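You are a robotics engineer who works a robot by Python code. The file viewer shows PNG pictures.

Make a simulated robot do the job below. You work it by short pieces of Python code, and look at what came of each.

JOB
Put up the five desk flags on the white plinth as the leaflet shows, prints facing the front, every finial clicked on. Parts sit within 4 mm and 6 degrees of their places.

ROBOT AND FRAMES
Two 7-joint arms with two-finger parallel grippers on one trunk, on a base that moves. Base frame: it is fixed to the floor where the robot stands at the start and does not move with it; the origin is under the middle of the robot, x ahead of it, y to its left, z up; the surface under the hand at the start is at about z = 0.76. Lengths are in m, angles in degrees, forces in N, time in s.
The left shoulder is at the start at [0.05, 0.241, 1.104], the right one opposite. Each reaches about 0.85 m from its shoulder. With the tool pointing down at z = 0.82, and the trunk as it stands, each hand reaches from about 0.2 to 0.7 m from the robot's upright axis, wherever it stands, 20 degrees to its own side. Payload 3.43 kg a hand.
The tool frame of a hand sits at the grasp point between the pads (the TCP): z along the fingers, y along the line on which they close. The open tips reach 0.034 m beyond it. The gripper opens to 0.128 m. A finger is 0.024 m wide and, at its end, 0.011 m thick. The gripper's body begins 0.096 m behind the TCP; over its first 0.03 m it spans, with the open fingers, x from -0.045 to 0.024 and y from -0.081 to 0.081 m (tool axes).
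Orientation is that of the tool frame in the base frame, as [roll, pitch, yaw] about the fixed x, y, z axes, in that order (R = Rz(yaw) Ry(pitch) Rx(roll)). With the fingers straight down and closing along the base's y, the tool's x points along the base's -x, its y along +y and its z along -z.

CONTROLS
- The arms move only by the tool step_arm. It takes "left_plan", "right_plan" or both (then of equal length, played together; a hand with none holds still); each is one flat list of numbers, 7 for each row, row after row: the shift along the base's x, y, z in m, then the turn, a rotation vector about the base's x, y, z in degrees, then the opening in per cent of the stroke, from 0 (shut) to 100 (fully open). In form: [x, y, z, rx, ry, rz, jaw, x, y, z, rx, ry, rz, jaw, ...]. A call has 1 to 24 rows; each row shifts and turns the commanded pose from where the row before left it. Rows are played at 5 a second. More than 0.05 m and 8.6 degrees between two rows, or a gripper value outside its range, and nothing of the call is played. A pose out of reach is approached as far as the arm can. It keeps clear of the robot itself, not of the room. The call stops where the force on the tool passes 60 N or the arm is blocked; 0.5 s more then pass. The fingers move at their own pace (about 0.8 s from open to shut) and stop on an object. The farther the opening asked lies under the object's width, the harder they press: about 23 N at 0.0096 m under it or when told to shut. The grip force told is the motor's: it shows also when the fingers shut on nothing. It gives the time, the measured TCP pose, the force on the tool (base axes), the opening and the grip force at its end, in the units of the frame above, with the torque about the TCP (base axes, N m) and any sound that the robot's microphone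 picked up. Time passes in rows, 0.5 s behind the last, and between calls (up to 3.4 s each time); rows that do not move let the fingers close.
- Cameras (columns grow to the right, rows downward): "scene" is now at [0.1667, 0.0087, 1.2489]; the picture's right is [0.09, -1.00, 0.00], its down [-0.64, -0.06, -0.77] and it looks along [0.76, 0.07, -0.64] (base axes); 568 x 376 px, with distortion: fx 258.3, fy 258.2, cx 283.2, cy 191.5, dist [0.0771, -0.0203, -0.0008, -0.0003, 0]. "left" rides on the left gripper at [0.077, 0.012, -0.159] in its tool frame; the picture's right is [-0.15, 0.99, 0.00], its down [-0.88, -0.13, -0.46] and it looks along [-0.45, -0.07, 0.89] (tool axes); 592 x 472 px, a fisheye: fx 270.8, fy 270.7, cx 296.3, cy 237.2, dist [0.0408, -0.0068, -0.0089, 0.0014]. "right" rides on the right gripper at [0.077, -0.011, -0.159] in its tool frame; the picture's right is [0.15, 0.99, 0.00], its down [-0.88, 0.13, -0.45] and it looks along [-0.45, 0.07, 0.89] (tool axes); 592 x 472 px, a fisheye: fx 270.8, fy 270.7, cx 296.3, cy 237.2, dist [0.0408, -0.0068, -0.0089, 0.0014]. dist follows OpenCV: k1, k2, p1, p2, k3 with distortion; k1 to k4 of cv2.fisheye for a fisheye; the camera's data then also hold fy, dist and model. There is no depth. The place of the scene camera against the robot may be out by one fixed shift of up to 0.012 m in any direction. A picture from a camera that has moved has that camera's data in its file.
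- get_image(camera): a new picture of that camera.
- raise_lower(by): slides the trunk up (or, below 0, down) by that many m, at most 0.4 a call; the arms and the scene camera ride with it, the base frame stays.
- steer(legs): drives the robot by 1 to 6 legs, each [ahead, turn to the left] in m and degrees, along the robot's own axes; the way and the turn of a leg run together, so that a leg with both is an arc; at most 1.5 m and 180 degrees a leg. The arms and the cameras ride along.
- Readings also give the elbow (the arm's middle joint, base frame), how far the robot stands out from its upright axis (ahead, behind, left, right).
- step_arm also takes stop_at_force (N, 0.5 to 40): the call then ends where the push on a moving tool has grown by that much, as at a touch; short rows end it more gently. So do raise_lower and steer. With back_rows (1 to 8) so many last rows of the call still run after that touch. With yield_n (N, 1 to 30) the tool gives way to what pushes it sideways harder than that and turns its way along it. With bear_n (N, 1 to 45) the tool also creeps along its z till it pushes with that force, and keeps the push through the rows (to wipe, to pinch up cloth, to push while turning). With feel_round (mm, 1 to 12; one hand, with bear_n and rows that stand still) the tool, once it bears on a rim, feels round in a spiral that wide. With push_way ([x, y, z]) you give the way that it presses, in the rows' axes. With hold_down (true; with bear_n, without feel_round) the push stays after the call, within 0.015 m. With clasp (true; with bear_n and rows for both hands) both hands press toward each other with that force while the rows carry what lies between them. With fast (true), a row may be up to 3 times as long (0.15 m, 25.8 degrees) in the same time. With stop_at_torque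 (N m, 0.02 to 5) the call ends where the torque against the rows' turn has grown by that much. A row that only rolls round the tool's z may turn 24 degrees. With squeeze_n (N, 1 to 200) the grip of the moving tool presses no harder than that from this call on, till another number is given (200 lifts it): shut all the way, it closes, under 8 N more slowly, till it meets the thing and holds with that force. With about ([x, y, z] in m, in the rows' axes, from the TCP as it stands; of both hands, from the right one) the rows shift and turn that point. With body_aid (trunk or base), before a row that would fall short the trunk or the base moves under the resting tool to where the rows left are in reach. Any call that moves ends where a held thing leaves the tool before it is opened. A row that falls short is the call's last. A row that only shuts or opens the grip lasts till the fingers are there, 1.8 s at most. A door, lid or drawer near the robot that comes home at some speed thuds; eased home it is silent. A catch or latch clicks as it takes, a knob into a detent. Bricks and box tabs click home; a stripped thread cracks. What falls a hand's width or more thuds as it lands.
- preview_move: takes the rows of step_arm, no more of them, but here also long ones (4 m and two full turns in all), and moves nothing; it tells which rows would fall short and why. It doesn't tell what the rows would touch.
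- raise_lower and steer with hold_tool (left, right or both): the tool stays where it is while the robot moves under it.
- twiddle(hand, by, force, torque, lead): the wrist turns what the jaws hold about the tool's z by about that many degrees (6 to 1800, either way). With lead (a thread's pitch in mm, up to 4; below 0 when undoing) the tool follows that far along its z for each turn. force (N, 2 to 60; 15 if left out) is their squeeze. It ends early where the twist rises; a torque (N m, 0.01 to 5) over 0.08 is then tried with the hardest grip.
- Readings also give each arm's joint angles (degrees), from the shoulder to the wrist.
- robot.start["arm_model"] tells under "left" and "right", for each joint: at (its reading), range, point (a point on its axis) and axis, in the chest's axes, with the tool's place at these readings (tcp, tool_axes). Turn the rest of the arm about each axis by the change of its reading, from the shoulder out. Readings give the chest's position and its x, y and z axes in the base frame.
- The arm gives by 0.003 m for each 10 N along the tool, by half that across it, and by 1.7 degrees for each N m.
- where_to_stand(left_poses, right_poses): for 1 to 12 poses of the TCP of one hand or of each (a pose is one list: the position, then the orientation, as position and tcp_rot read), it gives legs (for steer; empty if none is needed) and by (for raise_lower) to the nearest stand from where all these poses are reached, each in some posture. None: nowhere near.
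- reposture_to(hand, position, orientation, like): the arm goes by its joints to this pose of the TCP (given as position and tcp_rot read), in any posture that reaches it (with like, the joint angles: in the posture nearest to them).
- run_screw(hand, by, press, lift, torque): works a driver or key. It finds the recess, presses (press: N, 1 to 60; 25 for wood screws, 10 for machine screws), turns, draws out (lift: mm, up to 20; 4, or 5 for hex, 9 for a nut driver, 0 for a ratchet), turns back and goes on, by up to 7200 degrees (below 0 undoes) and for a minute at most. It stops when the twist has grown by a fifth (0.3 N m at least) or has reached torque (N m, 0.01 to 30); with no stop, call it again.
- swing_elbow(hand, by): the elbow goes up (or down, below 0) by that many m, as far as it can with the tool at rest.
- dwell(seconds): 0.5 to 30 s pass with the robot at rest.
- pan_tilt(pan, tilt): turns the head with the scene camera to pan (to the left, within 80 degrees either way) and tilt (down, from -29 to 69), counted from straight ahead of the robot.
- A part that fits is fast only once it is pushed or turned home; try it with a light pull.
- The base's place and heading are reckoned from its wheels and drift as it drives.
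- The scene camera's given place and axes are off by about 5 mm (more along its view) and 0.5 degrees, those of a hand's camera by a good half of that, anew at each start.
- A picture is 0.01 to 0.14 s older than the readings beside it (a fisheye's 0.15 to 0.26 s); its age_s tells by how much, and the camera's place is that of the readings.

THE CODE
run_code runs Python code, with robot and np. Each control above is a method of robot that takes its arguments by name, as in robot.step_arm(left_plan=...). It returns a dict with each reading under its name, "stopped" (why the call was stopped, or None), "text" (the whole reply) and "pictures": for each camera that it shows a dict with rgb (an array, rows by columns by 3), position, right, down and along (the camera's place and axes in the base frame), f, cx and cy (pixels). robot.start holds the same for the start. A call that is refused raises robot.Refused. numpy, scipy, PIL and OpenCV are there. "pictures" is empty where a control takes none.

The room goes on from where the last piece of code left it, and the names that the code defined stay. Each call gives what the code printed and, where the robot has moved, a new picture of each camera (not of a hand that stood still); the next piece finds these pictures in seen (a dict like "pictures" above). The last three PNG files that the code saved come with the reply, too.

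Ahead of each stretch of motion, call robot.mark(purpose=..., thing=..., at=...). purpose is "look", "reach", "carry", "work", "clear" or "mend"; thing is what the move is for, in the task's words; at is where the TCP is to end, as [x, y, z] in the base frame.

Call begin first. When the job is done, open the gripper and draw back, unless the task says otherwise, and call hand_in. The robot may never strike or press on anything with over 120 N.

Request:
begin()

```text
The code runs in /workdir/runs/start0.
t: 0.0
left_position: [0.2985, 0.5299, 1.0657]
left_tcp_rot: [180.0, 0.0, -179.8]
left_ft_force: [0.1, -0.4, 0.1]
left_ft_torque: [-0.02, -0.01, -0.02]
left_grip_width: 0.1277
left_finger_force: 0.0
left_joint angles: [28.0, 114.9, -12.4, 98.2, 114.9, -103.2, 2.4]
left_elbow: [0.005, 0.5267, 1.2256]
right_position: [0.4939, -0.1185, 1.0616]
right_tcp_rot: [179.9, 0.1, 180.0]
right_ft_force: [0.7, -0.8, 0.0]
right_ft_torque: [0.03, 0.0, 0.02]
right_grip_width: 0.1281
right_finger_force: 0.0
right_joint angles: [109.7, 23.9, -83.8, 77.9, -74.7, 107.2, -122.6]
right_elbow: [0.3243, -0.3472, 1.2058]
trunk travel left (down, up): [-0.275, 0.126]
robot x, y, heading: [-0.0017, 0.0015, 0.1]
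stands out: [0.541, 0.28, 0.611, 0.414]
chest position: [-0.0004, 0.0002, 1.1041]
chest axes: [[1.0, 0.0, 0.0], [0.0, 1.0, 0.0], [0.0, 0.0, 1.0]]
head pan, tilt: [5.2, 39.9]
at 0 s; pictures: scene, right, left
```

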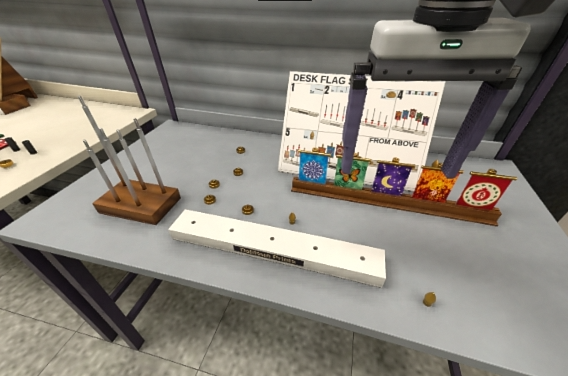

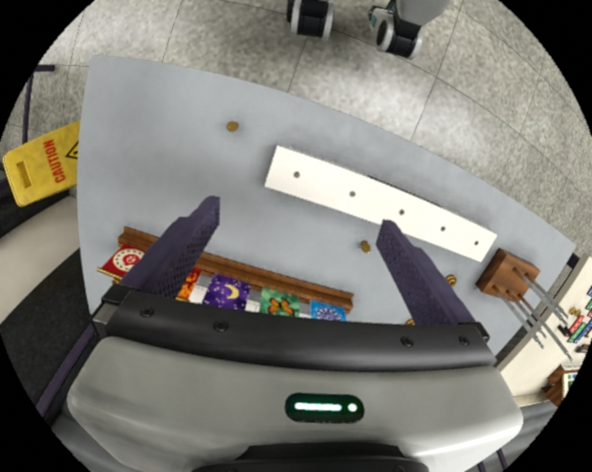

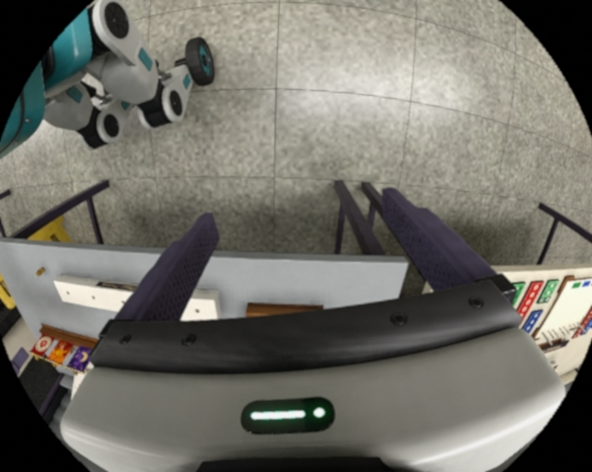

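```python
import numpy as np, cv2
from PIL import Image
print(robot.start.keys())
print({k:(v if k not in('pictures',) else None) for k,v in robot.start.items()})
P=robot.start['pictures']
for k,p in P.items():
    print(k,{kk:vv for kk,vv in p.items() if kk!='rgb'})
def crop(p,x0,y0,x1,y1,s=4,name='c.png'):
    im=Image.fromarray(np.asarray(p['rgb']).astype(np.uint8)).crop((x0,y0,x1,y1))
    im=im.resize((int((x1-x0)*s),int((y1-y0)*s)),Image.LANCZOS); im.save(name)
crop(P['scene'],270,60,520,240,5,'a.png')
crop(P['scene'],60,80,330,280,5,'b.png')
```

```text
dict_keys(['stopped', 'text', 't', 'left_position', 'left_tcp_rot', 'left_ft_force', 'left_ft_torque', 'left_grip_width', 'left_finger_force', 'left_joint angles', 'left_elbow', 'right_position', 'right_tcp_rot', 'right_ft_force', 'right_ft_torque', 'right_grip_width', 'right_finger_force', 'right_joint angles', 'right_elbow', 'trunk travel left (down, up)', 'robot x, y, heading', 'stands out', 'chest position', 'chest axes', 'head pan, tilt', 'pictures', 'arm_model'])
{'stopped': None, 'text': 't: 0.0\nleft_position: [0.2985, 0.5299, 1.0657]\nleft_tcp_rot: [180.0, 0.0, -179.8]\nleft_ft_force: [0.1, -0.4, 0.1]\nleft_ft_torque: [-0.02, -0.01, -0.02]\nleft_grip_width: 0.1277\nleft_finger_force: 0.0\nleft_joint angles: [28.0, 114.9, -12.4, 98.2, 114.9, -103.2, 2.4]\nleft_elbow: [0.005, 0.5267, 1.2256]\nright_position: [0.4939, -0.1185, 1.0616]\nright_tcp_rot: [179.9, 0.1, 180.0]\nright_ft_force: [0.7, -0.8, 0.0]\nright_ft_torque: [0.03, 0.0, 0.02]\nright_grip_width: 0.1281\nright_finger_force: 0.0\nright_joint angles: [109.7, 23.9, -83.8, 77.9, -74.7, 107.2, -122.6]\nright_elbow: [0.3243, -0.3472, 1.2058]\ntrunk travel left (down, up): [-0.275, 0.126]\nrobot x, y, heading: [-0.0017, 0.0015, 0.1]\nstands out: [0.541, 0.28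, 0.611, 0.414]\nchest position: [-0.0004, 0.0002, 1.1041]\nchest axes: [[1.0, 0.0, 0.0], [0.0, 1.0, 0.0], [0.0, 0.0, 1.0]]\nhead pan, tilt: [5.2, 39.9]', 't': 0.0, 'left_position': [0.2985, 0.5299, 1.0657], 'left_tcp_rot': [180.0, 0.0, -179.8], 'left_ft_force': [0.1, -0.4, 0.1], 'left_ft_torque': [-0.02, -0.01, -0.02], 'left_grip_width': 0.1277, 'left_finger_force': 0.0, 'left_joint angles': [28.0, 114.9, -12.4, 98.2, 114.9, -103.2, 2.4], 'left_elbow': [0.005, 0.5267, 1.2256], 'right_position': [0.4939, -0.1185, 1.0616], 'right_tcp_rot': [179.9, 0.1, 180.0], 'right_ft_force': [0.7, -0.8, 0.0], 'right_ft_torque': [0.03, 0.0, 0.02], 'right_grip_width': 0.1281, 'right_finger_force': 0.0, 'right_joint angles': [109.7, 23.9, -83.8, 77.9, -74.7, 107.2, -122.6], 'right_elbow': [0.3243, -0.3472, 1.2058], 'trunk travel left (down, up)': [-0.275, 0.126], 'robot x, y, heading': [-0.0017, 0.0015, 0.1], 'stands out': [0.541, 0.28, 0.611, 0.414], 'chest position': [-0.0004, 0.0002, 1.1041], 'chest axes': [[1.0, 0.0, 0.0], [0.0, 1.0, 0.0], [0.0, 0.0, 1.0]], 'head pan, tilt': [5.2, 39.9], 'pictures': None, 'arm_model': {'left': {'at': [27.97, 114.93, -12.41, 98.23, 114.9, -103.25, 2.43], 'range': [[-66.0, 170.0], [-23.0, 147.0], [-147.0, 147.0], [2.0, 144.0], [-164.0, 164.0], [-115.0, 115.0], [-172.0, 172.0]], 'point': [[0.05, 0.1767, 0.0], [0.05, 0.2411, 0.0], [0.0316, 0.3255, 0.0346], [0.0078, 0.5241, 0.1211], [0.1, 0.5384, 0.1513], [0.2983, 0.5303, 0.1982], [0.2984, 0.5302, 0.1432]], 'axis': [[0.0, -1.0, 0.0], [0.8832, 0.0, 0.469], [0.1977, -0.9069, -0.3722], [0.2255, 0.4116, -0.883], [-0.9724, 0.0401, -0.2297], [-0.0413, -0.9991, 0.0006], [-0.0005, 0.0006, 1.0]], 'slides': [False, False, False, False, False, False, False], 'tcp': [0.2985, 0.5301, -0.0378], 'tool_axes': [[-1.0, -0.0012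, -0.0005], [-0.0012, 1.0, -0.0006], [0.0005, -0.0006, -1.0]]}, 'right': {'at': [109.72, 23.87, -83.82, 77.9, -74.71, 107.17, -122.61], 'range': [[-66.0, 170.0], [-23.0, 147.0], [-147.0, 147.0], [2.0, 144.0], [-164.0, 164.0], [-115.0, 115.0], [-172.0, 172.0]], 'point': [[0.05, -0.1768, 0.0], [0.05, -0.2412, 0.0], [0.1301, -0.2788, 0.0287], [0.3237, -0.3484, 0.1004], [0.3886, -0.2829, 0.1339], [0.4937, -0.1189, 0.1944], [0.4937, -0.1188, 0.1394]], 'axis': [[0.0, -1.0, 0.0], [0.3374, 0.0, -0.9414], [0.8609, -0.4046, 0.3085], [-0.3764, -0.0985, 0.9212], [0.5152, 0.8042, 0.2965], [-0.842, 0.5395, -0.0002], [0.0009, 0.001, -1.0]], 'slides': [False, False, False, False, False, False, False], 'tcp': [0.4939, -0.1186, -0.0416], 'tool_axes': [[-1.0, 0.0006, -0.0009], [0.0006, 1.0, 0.001], [0.0009, 0.001, -1.0]]}}}
scene {'position': array([0.1667, 0.0087, 1.2489]), 'right': array([ 0.0902, -0.9959,  0.    ]), 'down': array([-0.6386, -0.0578, -0.7674]), 'along': array([ 0.7642,  0.0692, -0.6412]), 'f': 258.3, 'cx': 283.2, 'cy': 191.5, 'fy': 258.2, 'dist': array([ 0.0771, -0.0203, -0.0008, -0.0003,  0.    ]), 'model': 'radial', 'age_s': 0.03}
right {'position': array([ 0.4163, -0.1297,  1.2206]), 'right': array([-0.146 ,  0.9893,  0.0022]), 'down': array([0.8802, 0.1289, 0.4567]), 'along': array([ 0.4515,  0.0685, -0.8897]), 'f': 270.8, 'cx': 296.3, 'cy': 237.2, 'fy': 270.7, 'dist': array([ 0.0408, -0.0068, -0.0089,  0.0014]), 'model': 'fisheye', 'age_s': 0.207}
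left {'position': array([0.2206, 0.5425, 1.2251]), 'right': array([1.468e-01, 9.892e-01, 5.000e-04]), 'down': array([ 0.8799, -0.1308,  0.4567]), 'along': array([ 0.4518, -0.0667, -0.8896]), 'f': 270.8, 'cx': 296.3, 'cy': 237.2, 'fy': 270.7, 'dist': array([ 0.0408, -0.0068, -0.0089,  0.0014]), 'model': 'fisheye', 'age_s': 0.177}
at 0 s; pictures: a.png, b.png
```

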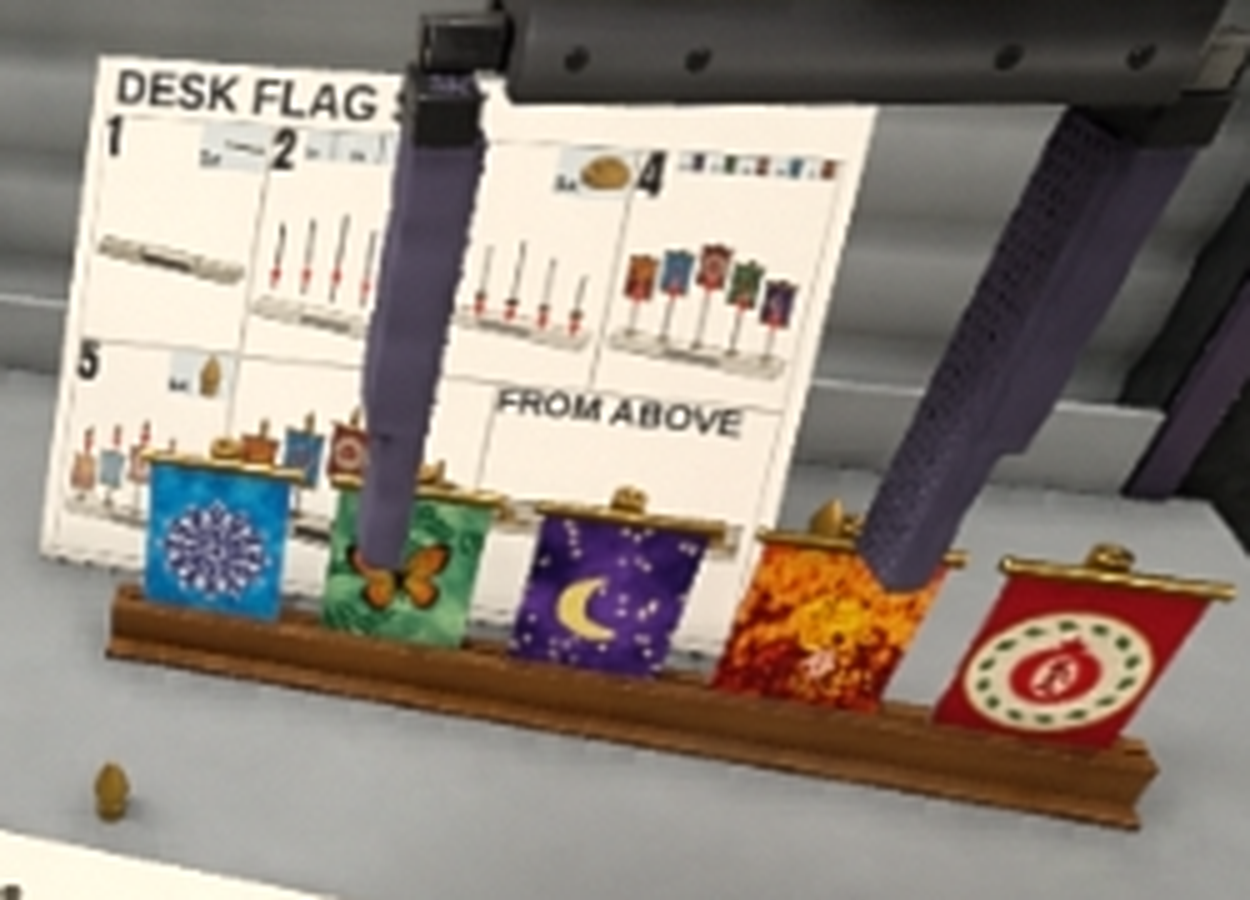

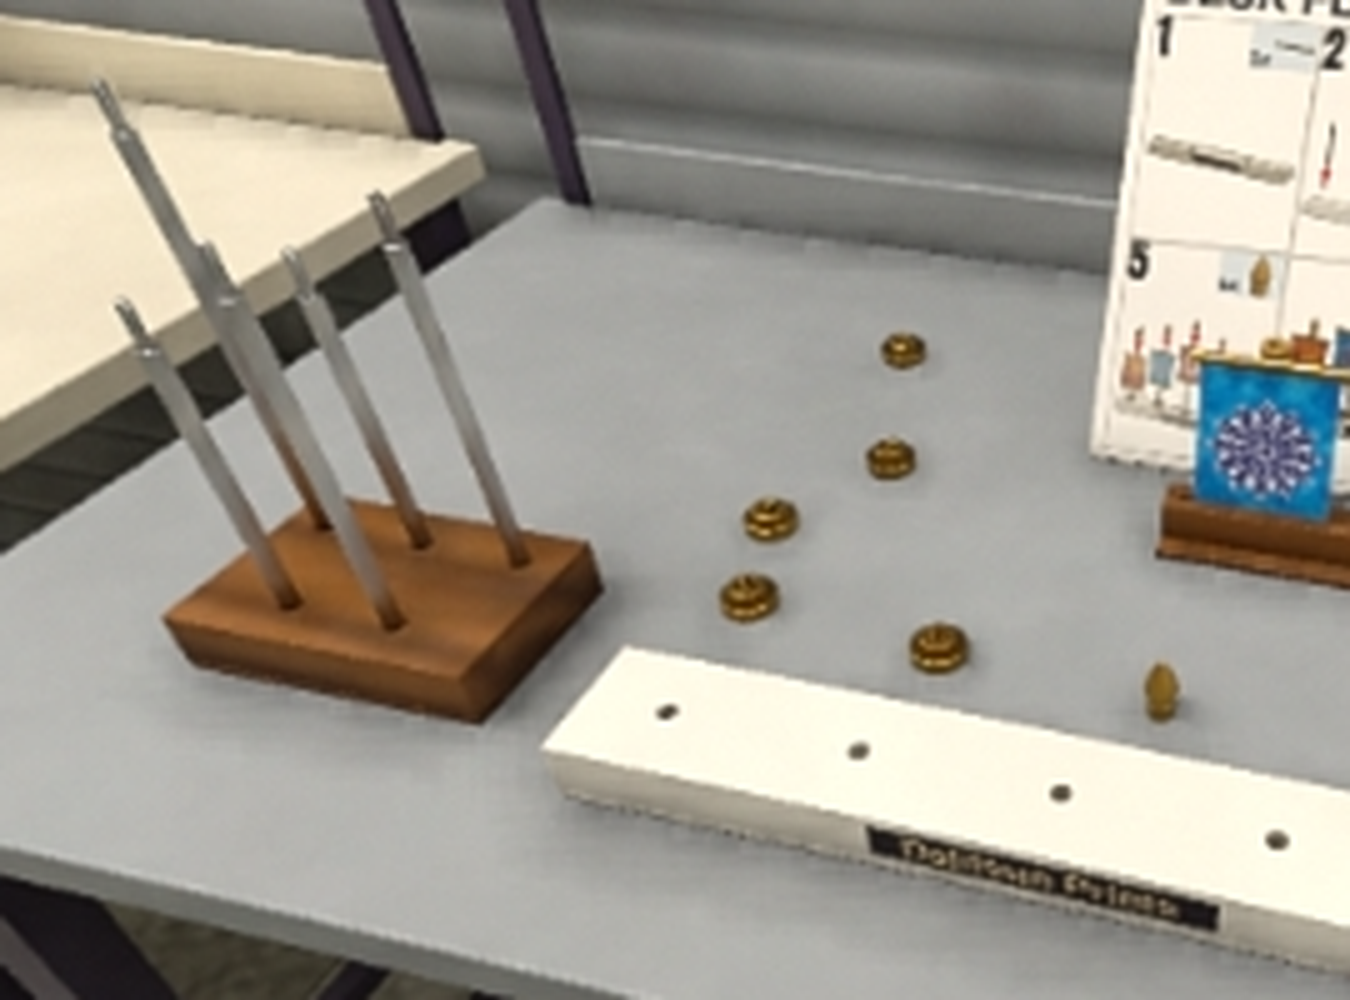

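```python
from scipy.spatial.transform import Rotation as Rot
def Kof(p): return np.array([[p['f'],0,p['cx']],[0,p['fy'],p['cy']],[0,0,1.]])
def Rc(p):
    R=np.array([p['right'],p['down'],p['along']],float).T
    u,s,vt=np.linalg.svd(R); return u@vt
def ray(p,uv):
    uv=np.array(uv,float).reshape(-1,1,2)
    if p['model']=='fisheye':
        x=(uv[:,0,0]-p['cx'])/p['f']; y=(uv[:,0,1]-p['cy'])/p['fy']
        td=np.hypot(x,y); t=td.copy(); k=p['dist']
        for _ in range(20):
            t2=t*t
            fv=t*(1+k[0]*t2+k[1]*t2**2+k[2]*t2**3+k[3]*t2**4)-td
            dv=1+3*k[0]*t2+5*k[1]*t2**2+7*k[2]*t2**3+9*k[3]*t2**4
            t-=fv/dv
        s=np.sin(t)/np.maximum(td,1e-12)
        d=np.stack([x*s,y*s,np.cos(t)],1)
    else:
        n=cv2.undistortPoints(uv,Kof(p),np.array(p['dist'],float)).reshape(-1,2)
        d=np.c_[n,np.ones(len(n))]; d/=np.linalg.norm(d,axis=1)[:,None]
    d=d@Rc(p).T
    return d[0] if len(d)==1 else d
def proj(p,X):
    X=np.array(X,float); one=X.ndim==1; X=X.reshape(-1,3)
    c=(X-np.array(p['position']))@Rc(p)
    if p['model']=='fisheye':
        r=np.hypot(c[:,0],c[:,1]); t=np.arctan2(r,c[:,2]); k=p['dist']; t2=t*t
        td=t*(1+k[0]*t2+k[1]*t2**2+k[2]*t2**3+k[3]*t2**4)
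        uv=np.stack([p['f']*td*c[:,0]/np.maximum(r,1e-12)+p['cx'],p['fy']*td*c[:,1]/np.maximum(r,1e-12)+p['cy']],1)
    else:
        uv=cv2.projectPoints(c,np.zeros(3),np.zeros(3),Kof(p),np.array(p['dist'],float))[0].reshape(-1,2)
    return uv[0] if one else uv
def onz(p,uv,z):
    d=ray(p,uv); o=np.array(p['position'])
    if d.ndim==1: return o+d*(z-o[2])/d[2]
    return o+d*((z-o[2])/d[:,2])[:,None]
def tri(*pu):
    A=np.zeros((3,3));b=np.zeros(3);L=[]
    for p,uv in pu:
        d=ray(p,uv);o=np.array(p['position']);M=np.eye(3)-np.outer(d,d);A+=M;b+=M@o;L.append((M,o))
    X=np.linalg.solve(A,b)
    return X,[round(float(np.linalg.norm(M@(X-o)))*1000,1) for M,o in L]
def avg(cam,n=6):
    ps=[robot.get_image(camera=cam)['pictures'][cam] for _ in range(n)]
    p=dict(ps[-1]); p['rgb']=np.mean([np.asarray(q['rgb'],float) for q in ps],0); return p
from PIL import ImageDraw
def crop(p,x0,y0,x1,y1,s=4,name='c.png',grid=True,pts=None,gam=1.0):
    a=np.clip(np.asarray(p['rgb'],float),0,255)
    if gam!=1: a=255*(a/255)**gam
    a=a[y0:y1,x0:x1]
    a=cv2.resize(a.astype(np.float32),None,fx=s,fy=s,interpolation=cv2.INTER_CUBIC)
    im=Image.fromarray(np.clip(a,0,255).astype(np.uint8)); d=ImageDraw.Draw(im)
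    if grid:
        st=10 if s>=5 else 20
        for x in range((x0//st+1)*st,x1,st):
            X=(x-x0+.5)*s; d.line([X,0,X,8],fill=(255,0,0)); d.text((X+2,8),str(x),fill=(255,0,0))
        for y in range((y0//st+1)*st,y1,st):
            Y=(y-y0+.5)*s; d.line([0,Y,8,Y],fill=(255,0,0)); d.text((10,Y-5),str(y),fill=(255,0,0))
    if pts is not None:
        for u,v in np.array(pts).reshape(-1,2):
            X=(u-x0+.5)*s;Y=(v-y0+.5)*s; d.line([X-5,Y,X+5,Y],fill=(0,255,0)); d.line([X,Y-5,X,Y+5],fill=(0,255,0))
    im.save(name)
np.set_printoptions(precision=4,suppress=True,linewidth=160)
S0=avg('scene',8);R0=avg('right',8);L0=avg('left',8)
print(robot.get_image(camera='scene')['text'][:300])
crop(S0,270,60,520,240,5,'a.png')
crop(R0,200,100,592,380,4,'b.png')
crop(R0,60,100,360,340,4,'c.png')
```

```text
taken
at 0 s; pictures: a.png, b.png, c.png
```

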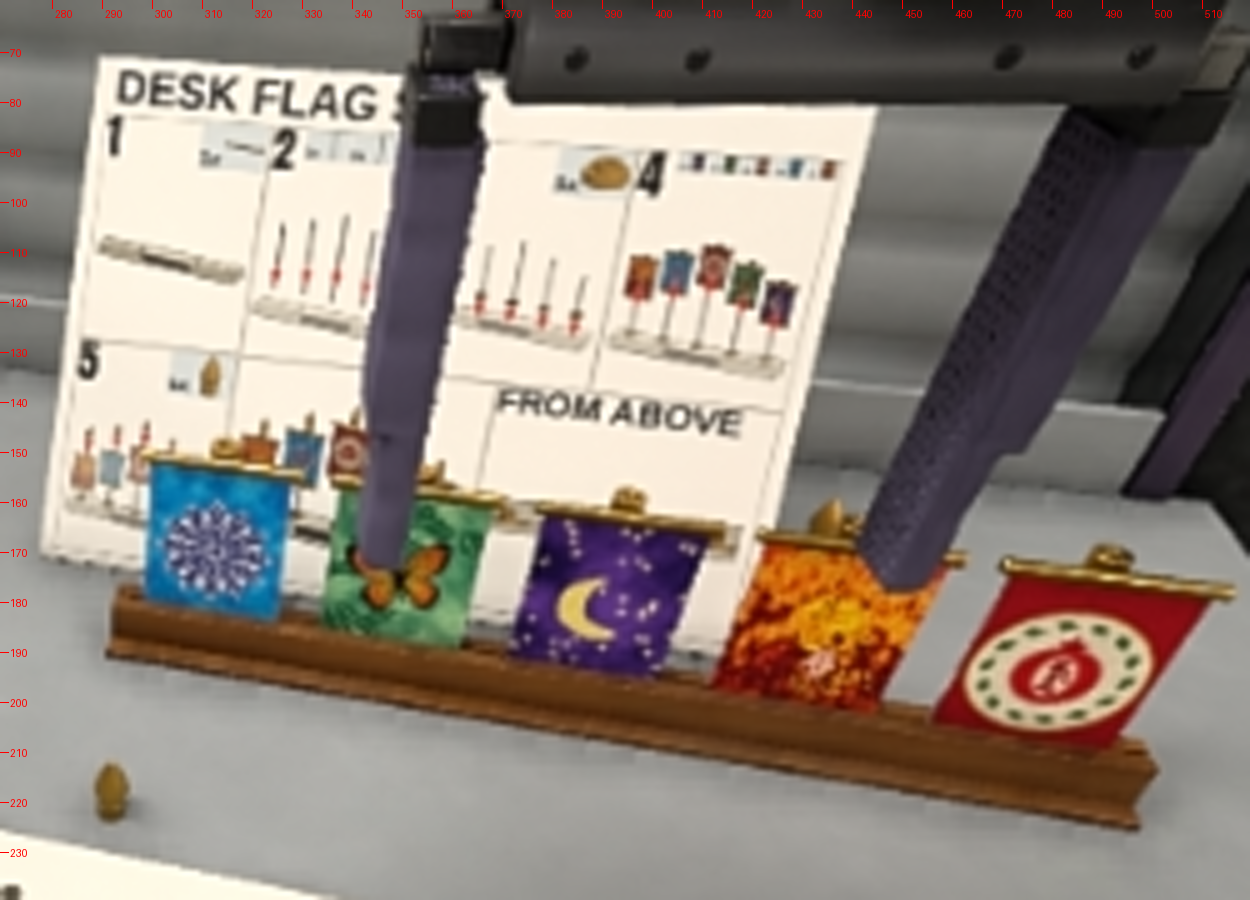

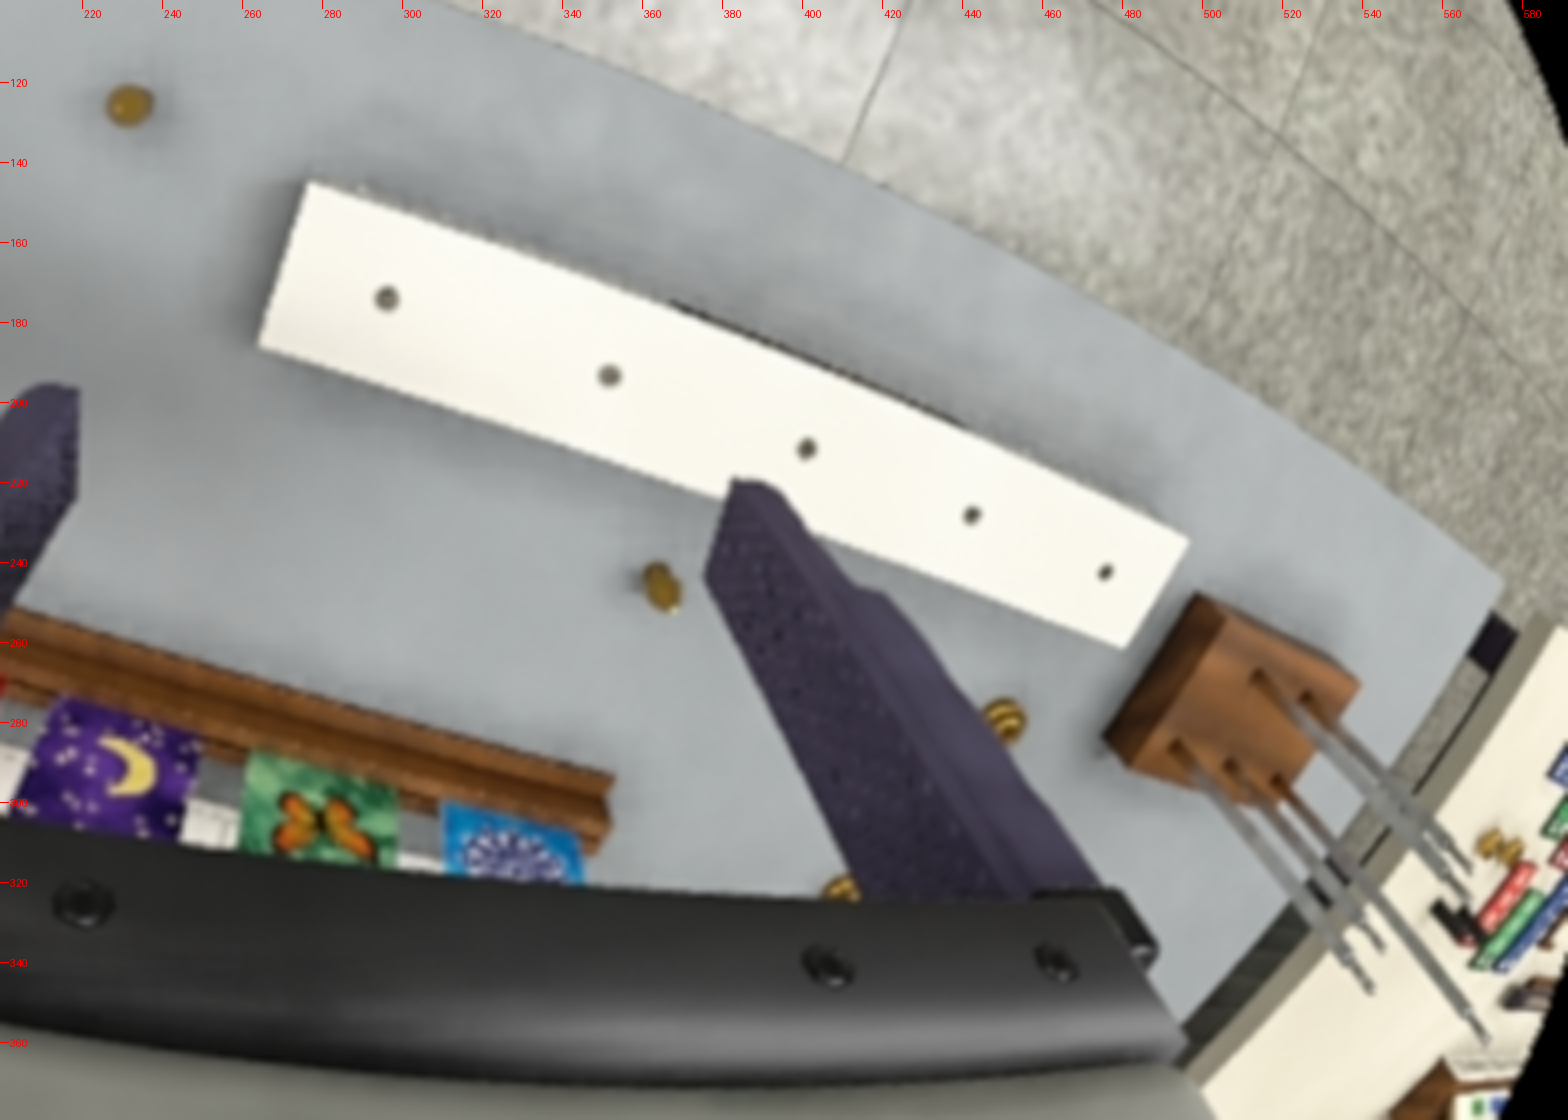

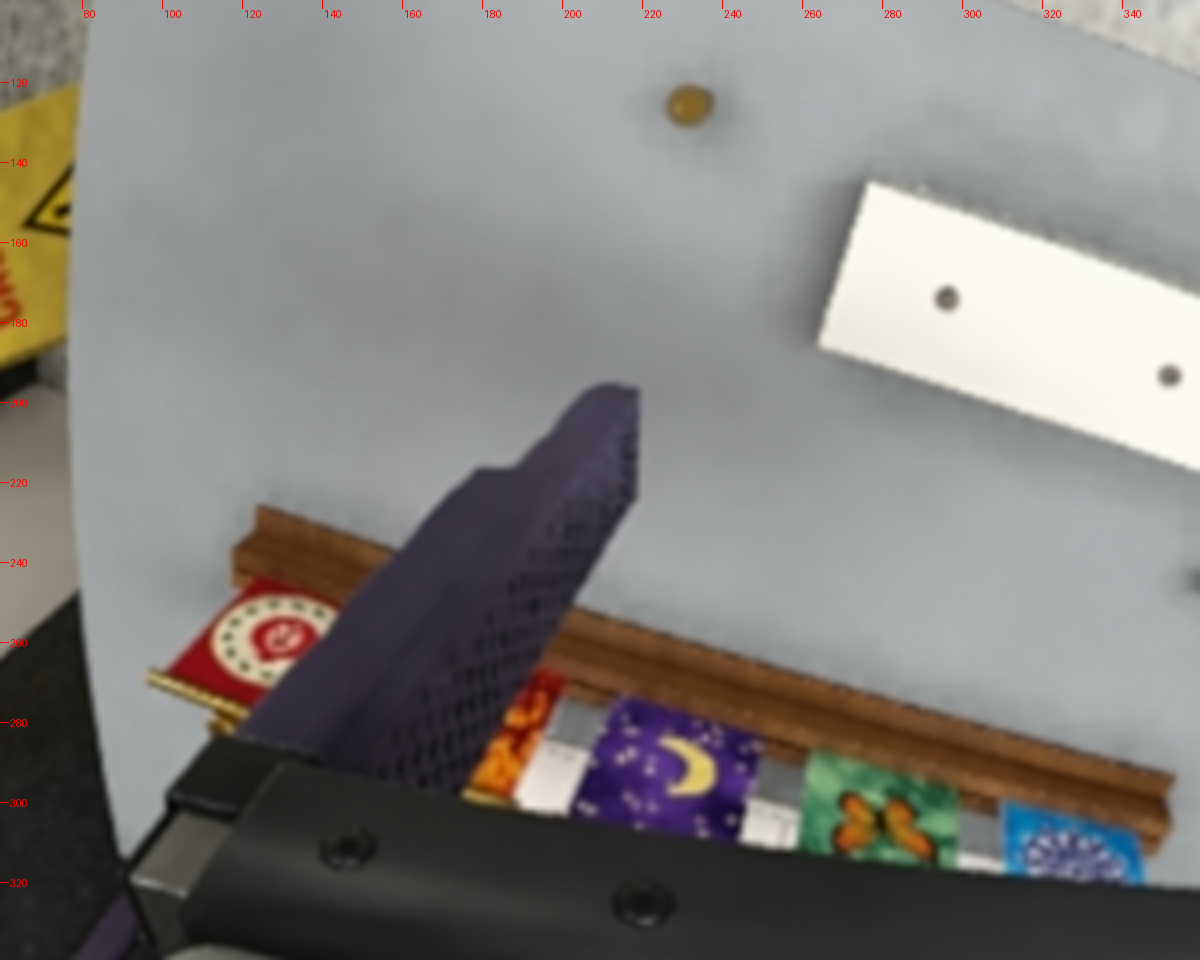

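```python
crop(S0,60,80,280,260,6,'a.png')
crop(S0,260,190,460,320,6,'b.png')
crop(L0,0,220,360,400,4,'c.png')
def blob(p,uv,r=4,dark=True):
    a=np.asarray(p['rgb'],float).mean(2); u,v=int(round(uv[0])),int(round(uv[1]))
    w=a[v-r:v+r+1,u-r:u+r+1]; bg=np.percentile(w,80)
    m=np.clip(bg-w-0.2*(bg-w.min()),0,None)
    yy,xx=np.mgrid[v-r:v+r+1,u-r:u+r+1]
    return np.array([(m*xx).sum()/m.sum(),(m*yy).sum()/m.sum()])
hs=[blob(S0,x) for x in [(193,222),(231.5,230),(272,238),(315,248),(362,258)]]
hr=[blob(R0,x,5) for x in [(476,242),(442,228),(401,211),(352,193),(296,174)]]
for a,b in zip(hs,hr): print(a,b,tri((S0,a),(R0,b)))
```

```text
[192.9915 221.9782] [475.9495 242.6175] (array([0.5894, 0.2717, 0.7872]), [6.5, 6.5])
[231.304  229.8251] [442.5444 228.3285] (array([0.5705, 0.1726, 0.7893]), [6.8, 6.8])
[271.6604 238.1605] [401.2793 211.7479] (array([0.5522, 0.0747, 0.7908]), [6.9, 6.9])
[314.9292 247.7132] [351.9859 193.5375] (array([ 0.5346, -0.0226,  0.7902]), [7.7, 7.7])
[362.0374 257.9403] [296.2283 174.1949] (array([ 0.5166, -0.12  ,  0.7904]), [8.0, 8.0])
at 0 s; pictures: a.png, b.png, c.png
```

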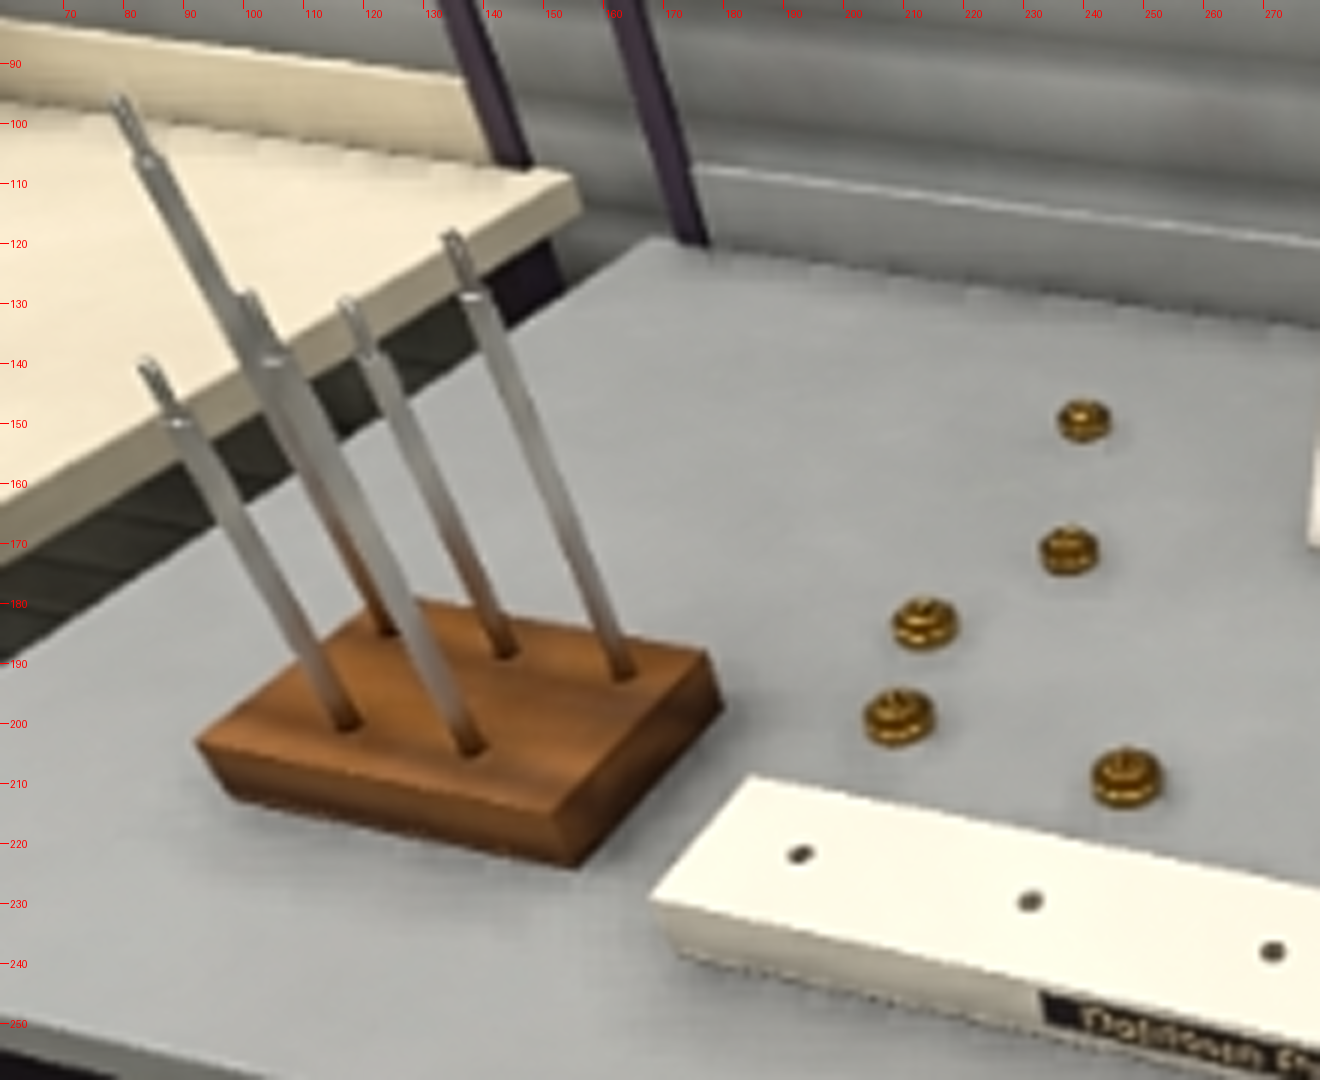

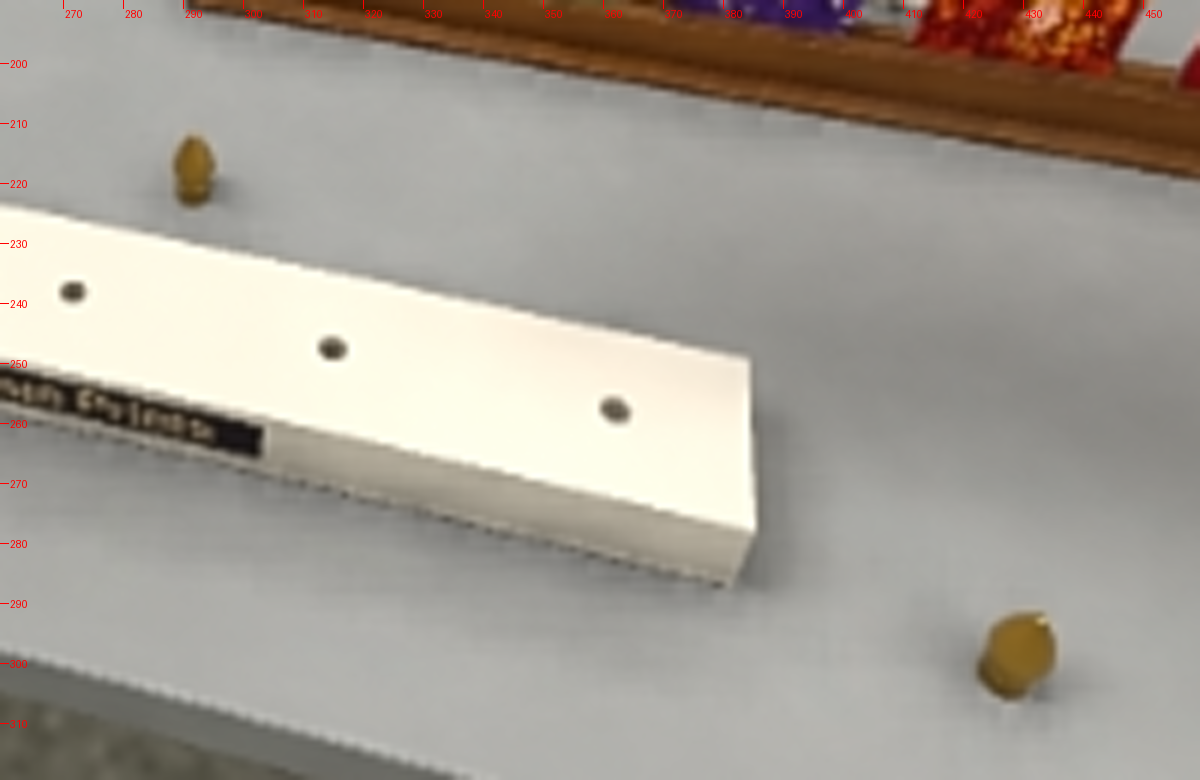

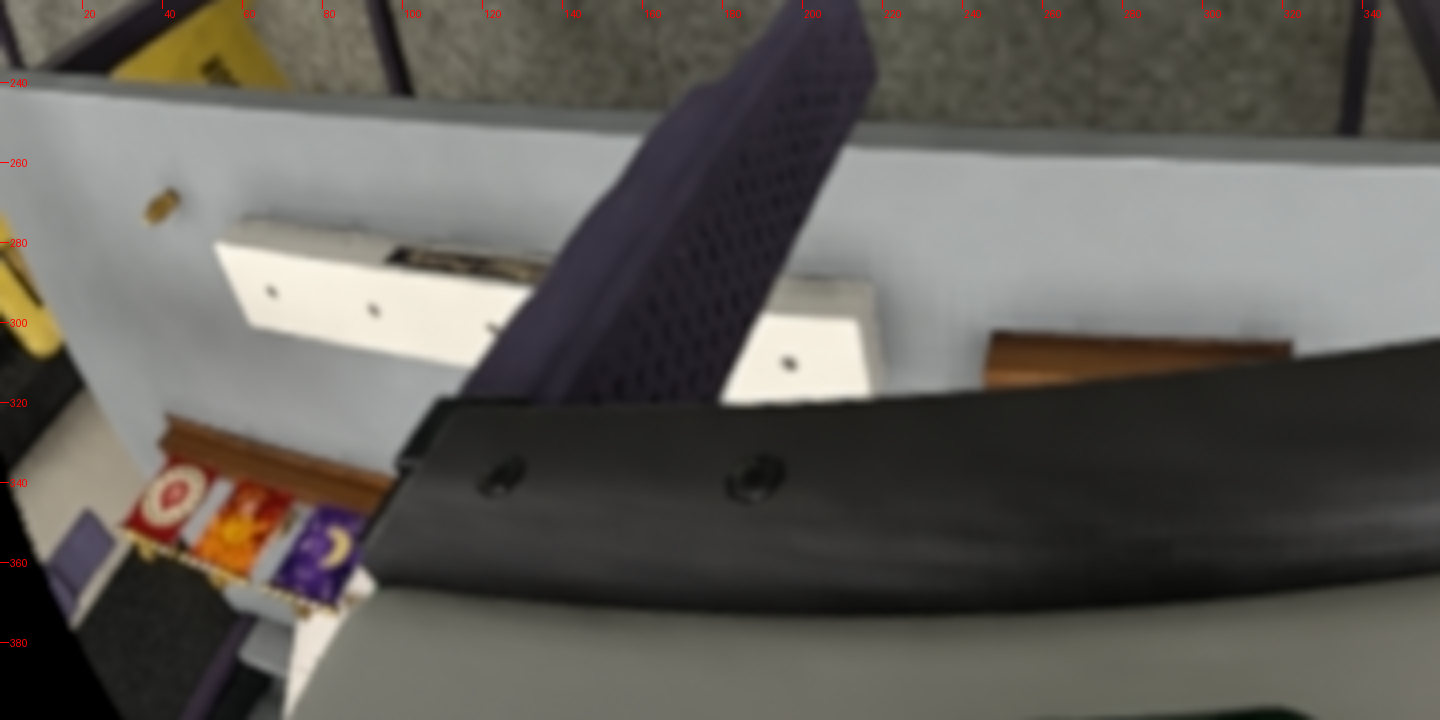

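```python
def height(p,base,uv):
    d=ray(p,uv);o=np.array(p['position']); t=((base[:2]-o[:2])@d[:2])/(d[:2]@d[:2]); X=o+t*d
    return X[2], np.linalg.norm(X[:2]-base[:2])
print('holes R',onz(R0,hr,0.79)); print('holes S',onz(S0,hs,0.79))
hl=[blob(L0,x,3) for x in [(197,310),(93,297),(67,292)]]
print('holes L',onz(L0,hl,0.79))
for i,j in[(0,0),(1,3),(2,4)]: print(tri((L0,hl[i]),(R0,hr[j])))
for n,b,t,sh,rb,rt in [('A',(117,200),(83.5,139.5),(89,150),(526,274),(567,317)),('B',(138,204),(100,128.5),(105,140),(514,268.5),(565,325)),('C',(124,184.5),(79,95.5),(84,106),(518.5,294.5),(571,360)),('D',(143.5,188.5),(117,129.5),(121,139),(507,290.5),(545,336)),('E',(163,192),(134.5,118.5),(138,129),(493.5,286),(542,347))]:
    B=onz(S0,b,0.79); BR=onz(R0,rb,.79); print(n,B,height(S0,B,t),height(S0,B,sh),BR,height(R0,BR,rt))
print('collars',onz(S0,[(240,149.5),(237.5,171),(213.5,183),(209,199),(247,209)],0.766))
print('finials',onz(S0,[(291.5,221),(427.5,302),(434,167)],0.762))
print('finialsR',onz(R0,[(363,243),(232.5,125.5)],0.762))
print('rack',onz(S0,[(291,190.5),(497,224.5)],0.76), onz(R0,[(352.5,293),(124,226)],0.76))
print('leaflet',onz(S0,[(278,171),(412,193)],0.76))
print('table',onz(S0,[(168,119),(510,160),(0,236),(320,316)],0.76),onz(R0,[(575,245),(92,55)],0.76))
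```

```text
holes R [[ 0.593   0.277   0.79  ]
 [ 0.575   0.1794  0.79  ]
 [ 0.5571  0.0816  0.79  ]
 [ 0.5395 -0.0159  0.79  ]
 [ 0.5213 -0.1134  0.79  ]]
holes S [[ 0.58    0.2641  0.79  ]
 [ 0.5631  0.1667  0.79  ]
 [ 0.5464  0.0694  0.79  ]
 [ 0.5285 -0.0283  0.79  ]
 [ 0.5116 -0.1264  0.79  ]]
holes L [[ 0.5927  0.2604  0.79  ]
 [ 0.5368 -0.0359  0.79  ]
 [ 0.518  -0.1349  0.79  ]]
(array([0.587 , 0.2664, 0.7997]), [2.0, 2.0])
(array([ 0.5323, -0.0204,  0.8022]), [3.8, 3.8])
(array([ 0.5138, -0.115 ,  0.8031]), [4.4, 4.4])
A [0.6401 0.4847 0.79  ] (np.float64(0.963881749541472), np.float64(0.0016271530336501713)) (np.float64(0.9383411814198486), np.float64(0.0007770313044833221)) [0.6544 0.5008 0.79  ] (np.float64(0.9623371807579211), np.float64(0.0006344318950456331))
B [0.63   0.4246 0.79  ] (np.float64(0.9984696748817523), np.float64(0.0002970233240114913)) (np.float64(0.9730026341094471), np.float64(0.0011443987800950261)) [0.6428 0.44   0.79  ] (np.float64(0.9947940242421176), np.float64(0.0038145300615095193))
C [0.7036 0.503  0.79  ] (np.float64(1.0336945194985994), np.float64(0.002871746938556544)) (np.float64(1.0110046702815156), np.float64(0.001974016698619036)) [0.7195 0.5188 0.79  ] (np.float64(1.0348056225173161), np.float64(0.001297498696548261))
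D [0.6916 0.4422 0.79  ] (np.float64(0.9647907982935287), np.float64(0.0015687675022166127)) (np.float64(0.940807258485906), np.float64(0.0007522614446059679)) [0.7085 0.4596 0.79  ] (np.float64(0.9605236875227207), np.float64(0.000139106783216252))
E [0.6819 0.3838 0.79  ] (np.float64(0.9989874276484253), np.float64(0.002137596591182038)) (np.float64(0.9746643814532998), np.float64(0.0006897675226373611)) [0.6975 0.3985 0.79  ] (np.float64(0.9979570377196647), np.float64(0.0011318983953883257))
collars [[0.9631 0.237  0.766 ]
 [0.8313 0.2162 0.766 ]
 [0.7631 0.2738 0.766 ]
 [0.6908 0.2648 0.766 ]
 [0.6602 0.1513 0.766 ]]
finials [[ 0.6305  0.0292  0.762 ]
 [ 0.4445 -0.2422  0.762 ]
 [ 0.9136 -0.4129  0.762 ]]
finialsR [[ 0.6427  0.037   0.762 ]
 [ 0.4579 -0.2298  0.762 ]]
rack [[ 0.7561  0.0389  0.76  ]
 [ 0.6698 -0.4764  0.76  ]] [[ 0.7688  0.0484  0.76  ]
 [ 0.6766 -0.4602  0.76  ]]
leaflet [[ 0.8517  0.0877  0.76  ]
 [ 0.7759 -0.3089  0.76  ]]
table [[ 1.1903  0.6005  0.76  ]
 [ 0.9764 -0.6656  0.76  ]
 [ 0.5281  0.7034  0.76  ]
 [ 0.3972 -0.0389  0.76  ]] [[ 0.5553  0.734   0.76  ]
 [ 0.325  -0.53    0.76  ]]
at 0 s; pictures: none, as the robot has not moved
```

```python
AM=robot.start['arm_model']
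def fk(side,q,chest=None):
    m=AM[side]; R=np.eye(3); t=np.zeros(3); pts=[];axs=[]
    for i in range(7):
        p=R@np.array(m['point'][i])+t; a=R@np.array(m['axis'][i]); a/=np.linalg.norm(a)
        pts.append(p);axs.append(a)
        Ri=Rot.from_rotvec(a*np.radians(q[i]-m['at'][i])).as_matrix()
        R=Ri@R; t=Ri@(t-p)+p
    tcp=R@np.array(m['tcp'])+t; Rt=R@np.array(m['tool_axes']).T
    return tcp,Rt,np.array(pts),np.array(axs)
for s in('left','right'):
    t,Rt,pts,axs=fk(s,[0,0,0,0,0,0,0]); print(s,t,'\n',Rt,'\n',pts,'\n',axs)
crop(L0,0,0,280,200,4,'a.png',gam=0.8)
crop(R0,220,0,500,100,4,'b.png',gam=0.8)
crop(S0,0,0,568,376,3,'c.png',gam=0.9)
print(onz(R0,[(312,36),(400,52)],0.05),onz(L0,[(200,60),(165,115),(100,135)],0.08))
```

```text
left [ 0.0502  0.2411 -0.846 ] 
 [[-1.     -0.0001 -0.0001]
 [-0.0001  1.      0.0001]
 [ 0.0001  0.0001 -1.    ]] 
 [[ 0.05    0.1767  0.    ]
 [ 0.05    0.2411  0.    ]
 [ 0.05    0.2411 -0.0931]
 [ 0.07    0.2411 -0.3101]
 [ 0.05    0.241  -0.4061]
 [ 0.0501  0.2411 -0.61  ]
 [ 0.0502  0.2411 -0.665 ]] 
 [[ 0.     -1.      0.    ]
 [ 1.      0.     -0.    ]
 [ 0.0001  0.0001  1.    ]
 [-0.0001 -1.      0.    ]
 [ 0.0001 -0.      1.    ]
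 [ 0.     -1.     -0.0001]
 [ 0.0001 -0.0001  1.    ]]
right [ 0.0499 -0.2411 -0.846 ] 
 [[-1.     -0.0002 -0.0001]
 [-0.0002  1.      0.0001]
 [ 0.0001  0.0001 -1.    ]] 
 [[ 0.05   -0.1768  0.    ]
 [ 0.05   -0.2412  0.    ]
 [ 0.05   -0.2412 -0.093 ]
 [ 0.07   -0.2412 -0.31  ]
 [ 0.0499 -0.2411 -0.406 ]
 [ 0.0499 -0.2411 -0.61  ]
 [ 0.0499 -0.2412 -0.665 ]] 
 [[ 0.     -1.      0.    ]
 [-1.      0.      0.    ]
 [-0.0001  0.0001 -1.    ]
 [-0.     -1.     -0.0001]
 [-0.0001  0.0001 -1.    ]
 [ 0.0001 -1.     -0.0001]
 [-0.0001  0.0001 -1.    ]]
[[ 0.1035 -0.1097  0.05  ]
 [ 0.0853  0.2627  0.05  ]] [[-0.0587  0.1878  0.08  ]
 [ 0.1309 -0.0177  0.08  ]
 [ 0.116  -0.3967  0.08  ]]
at 0 s; pictures: a.png, b.png, c.png
```

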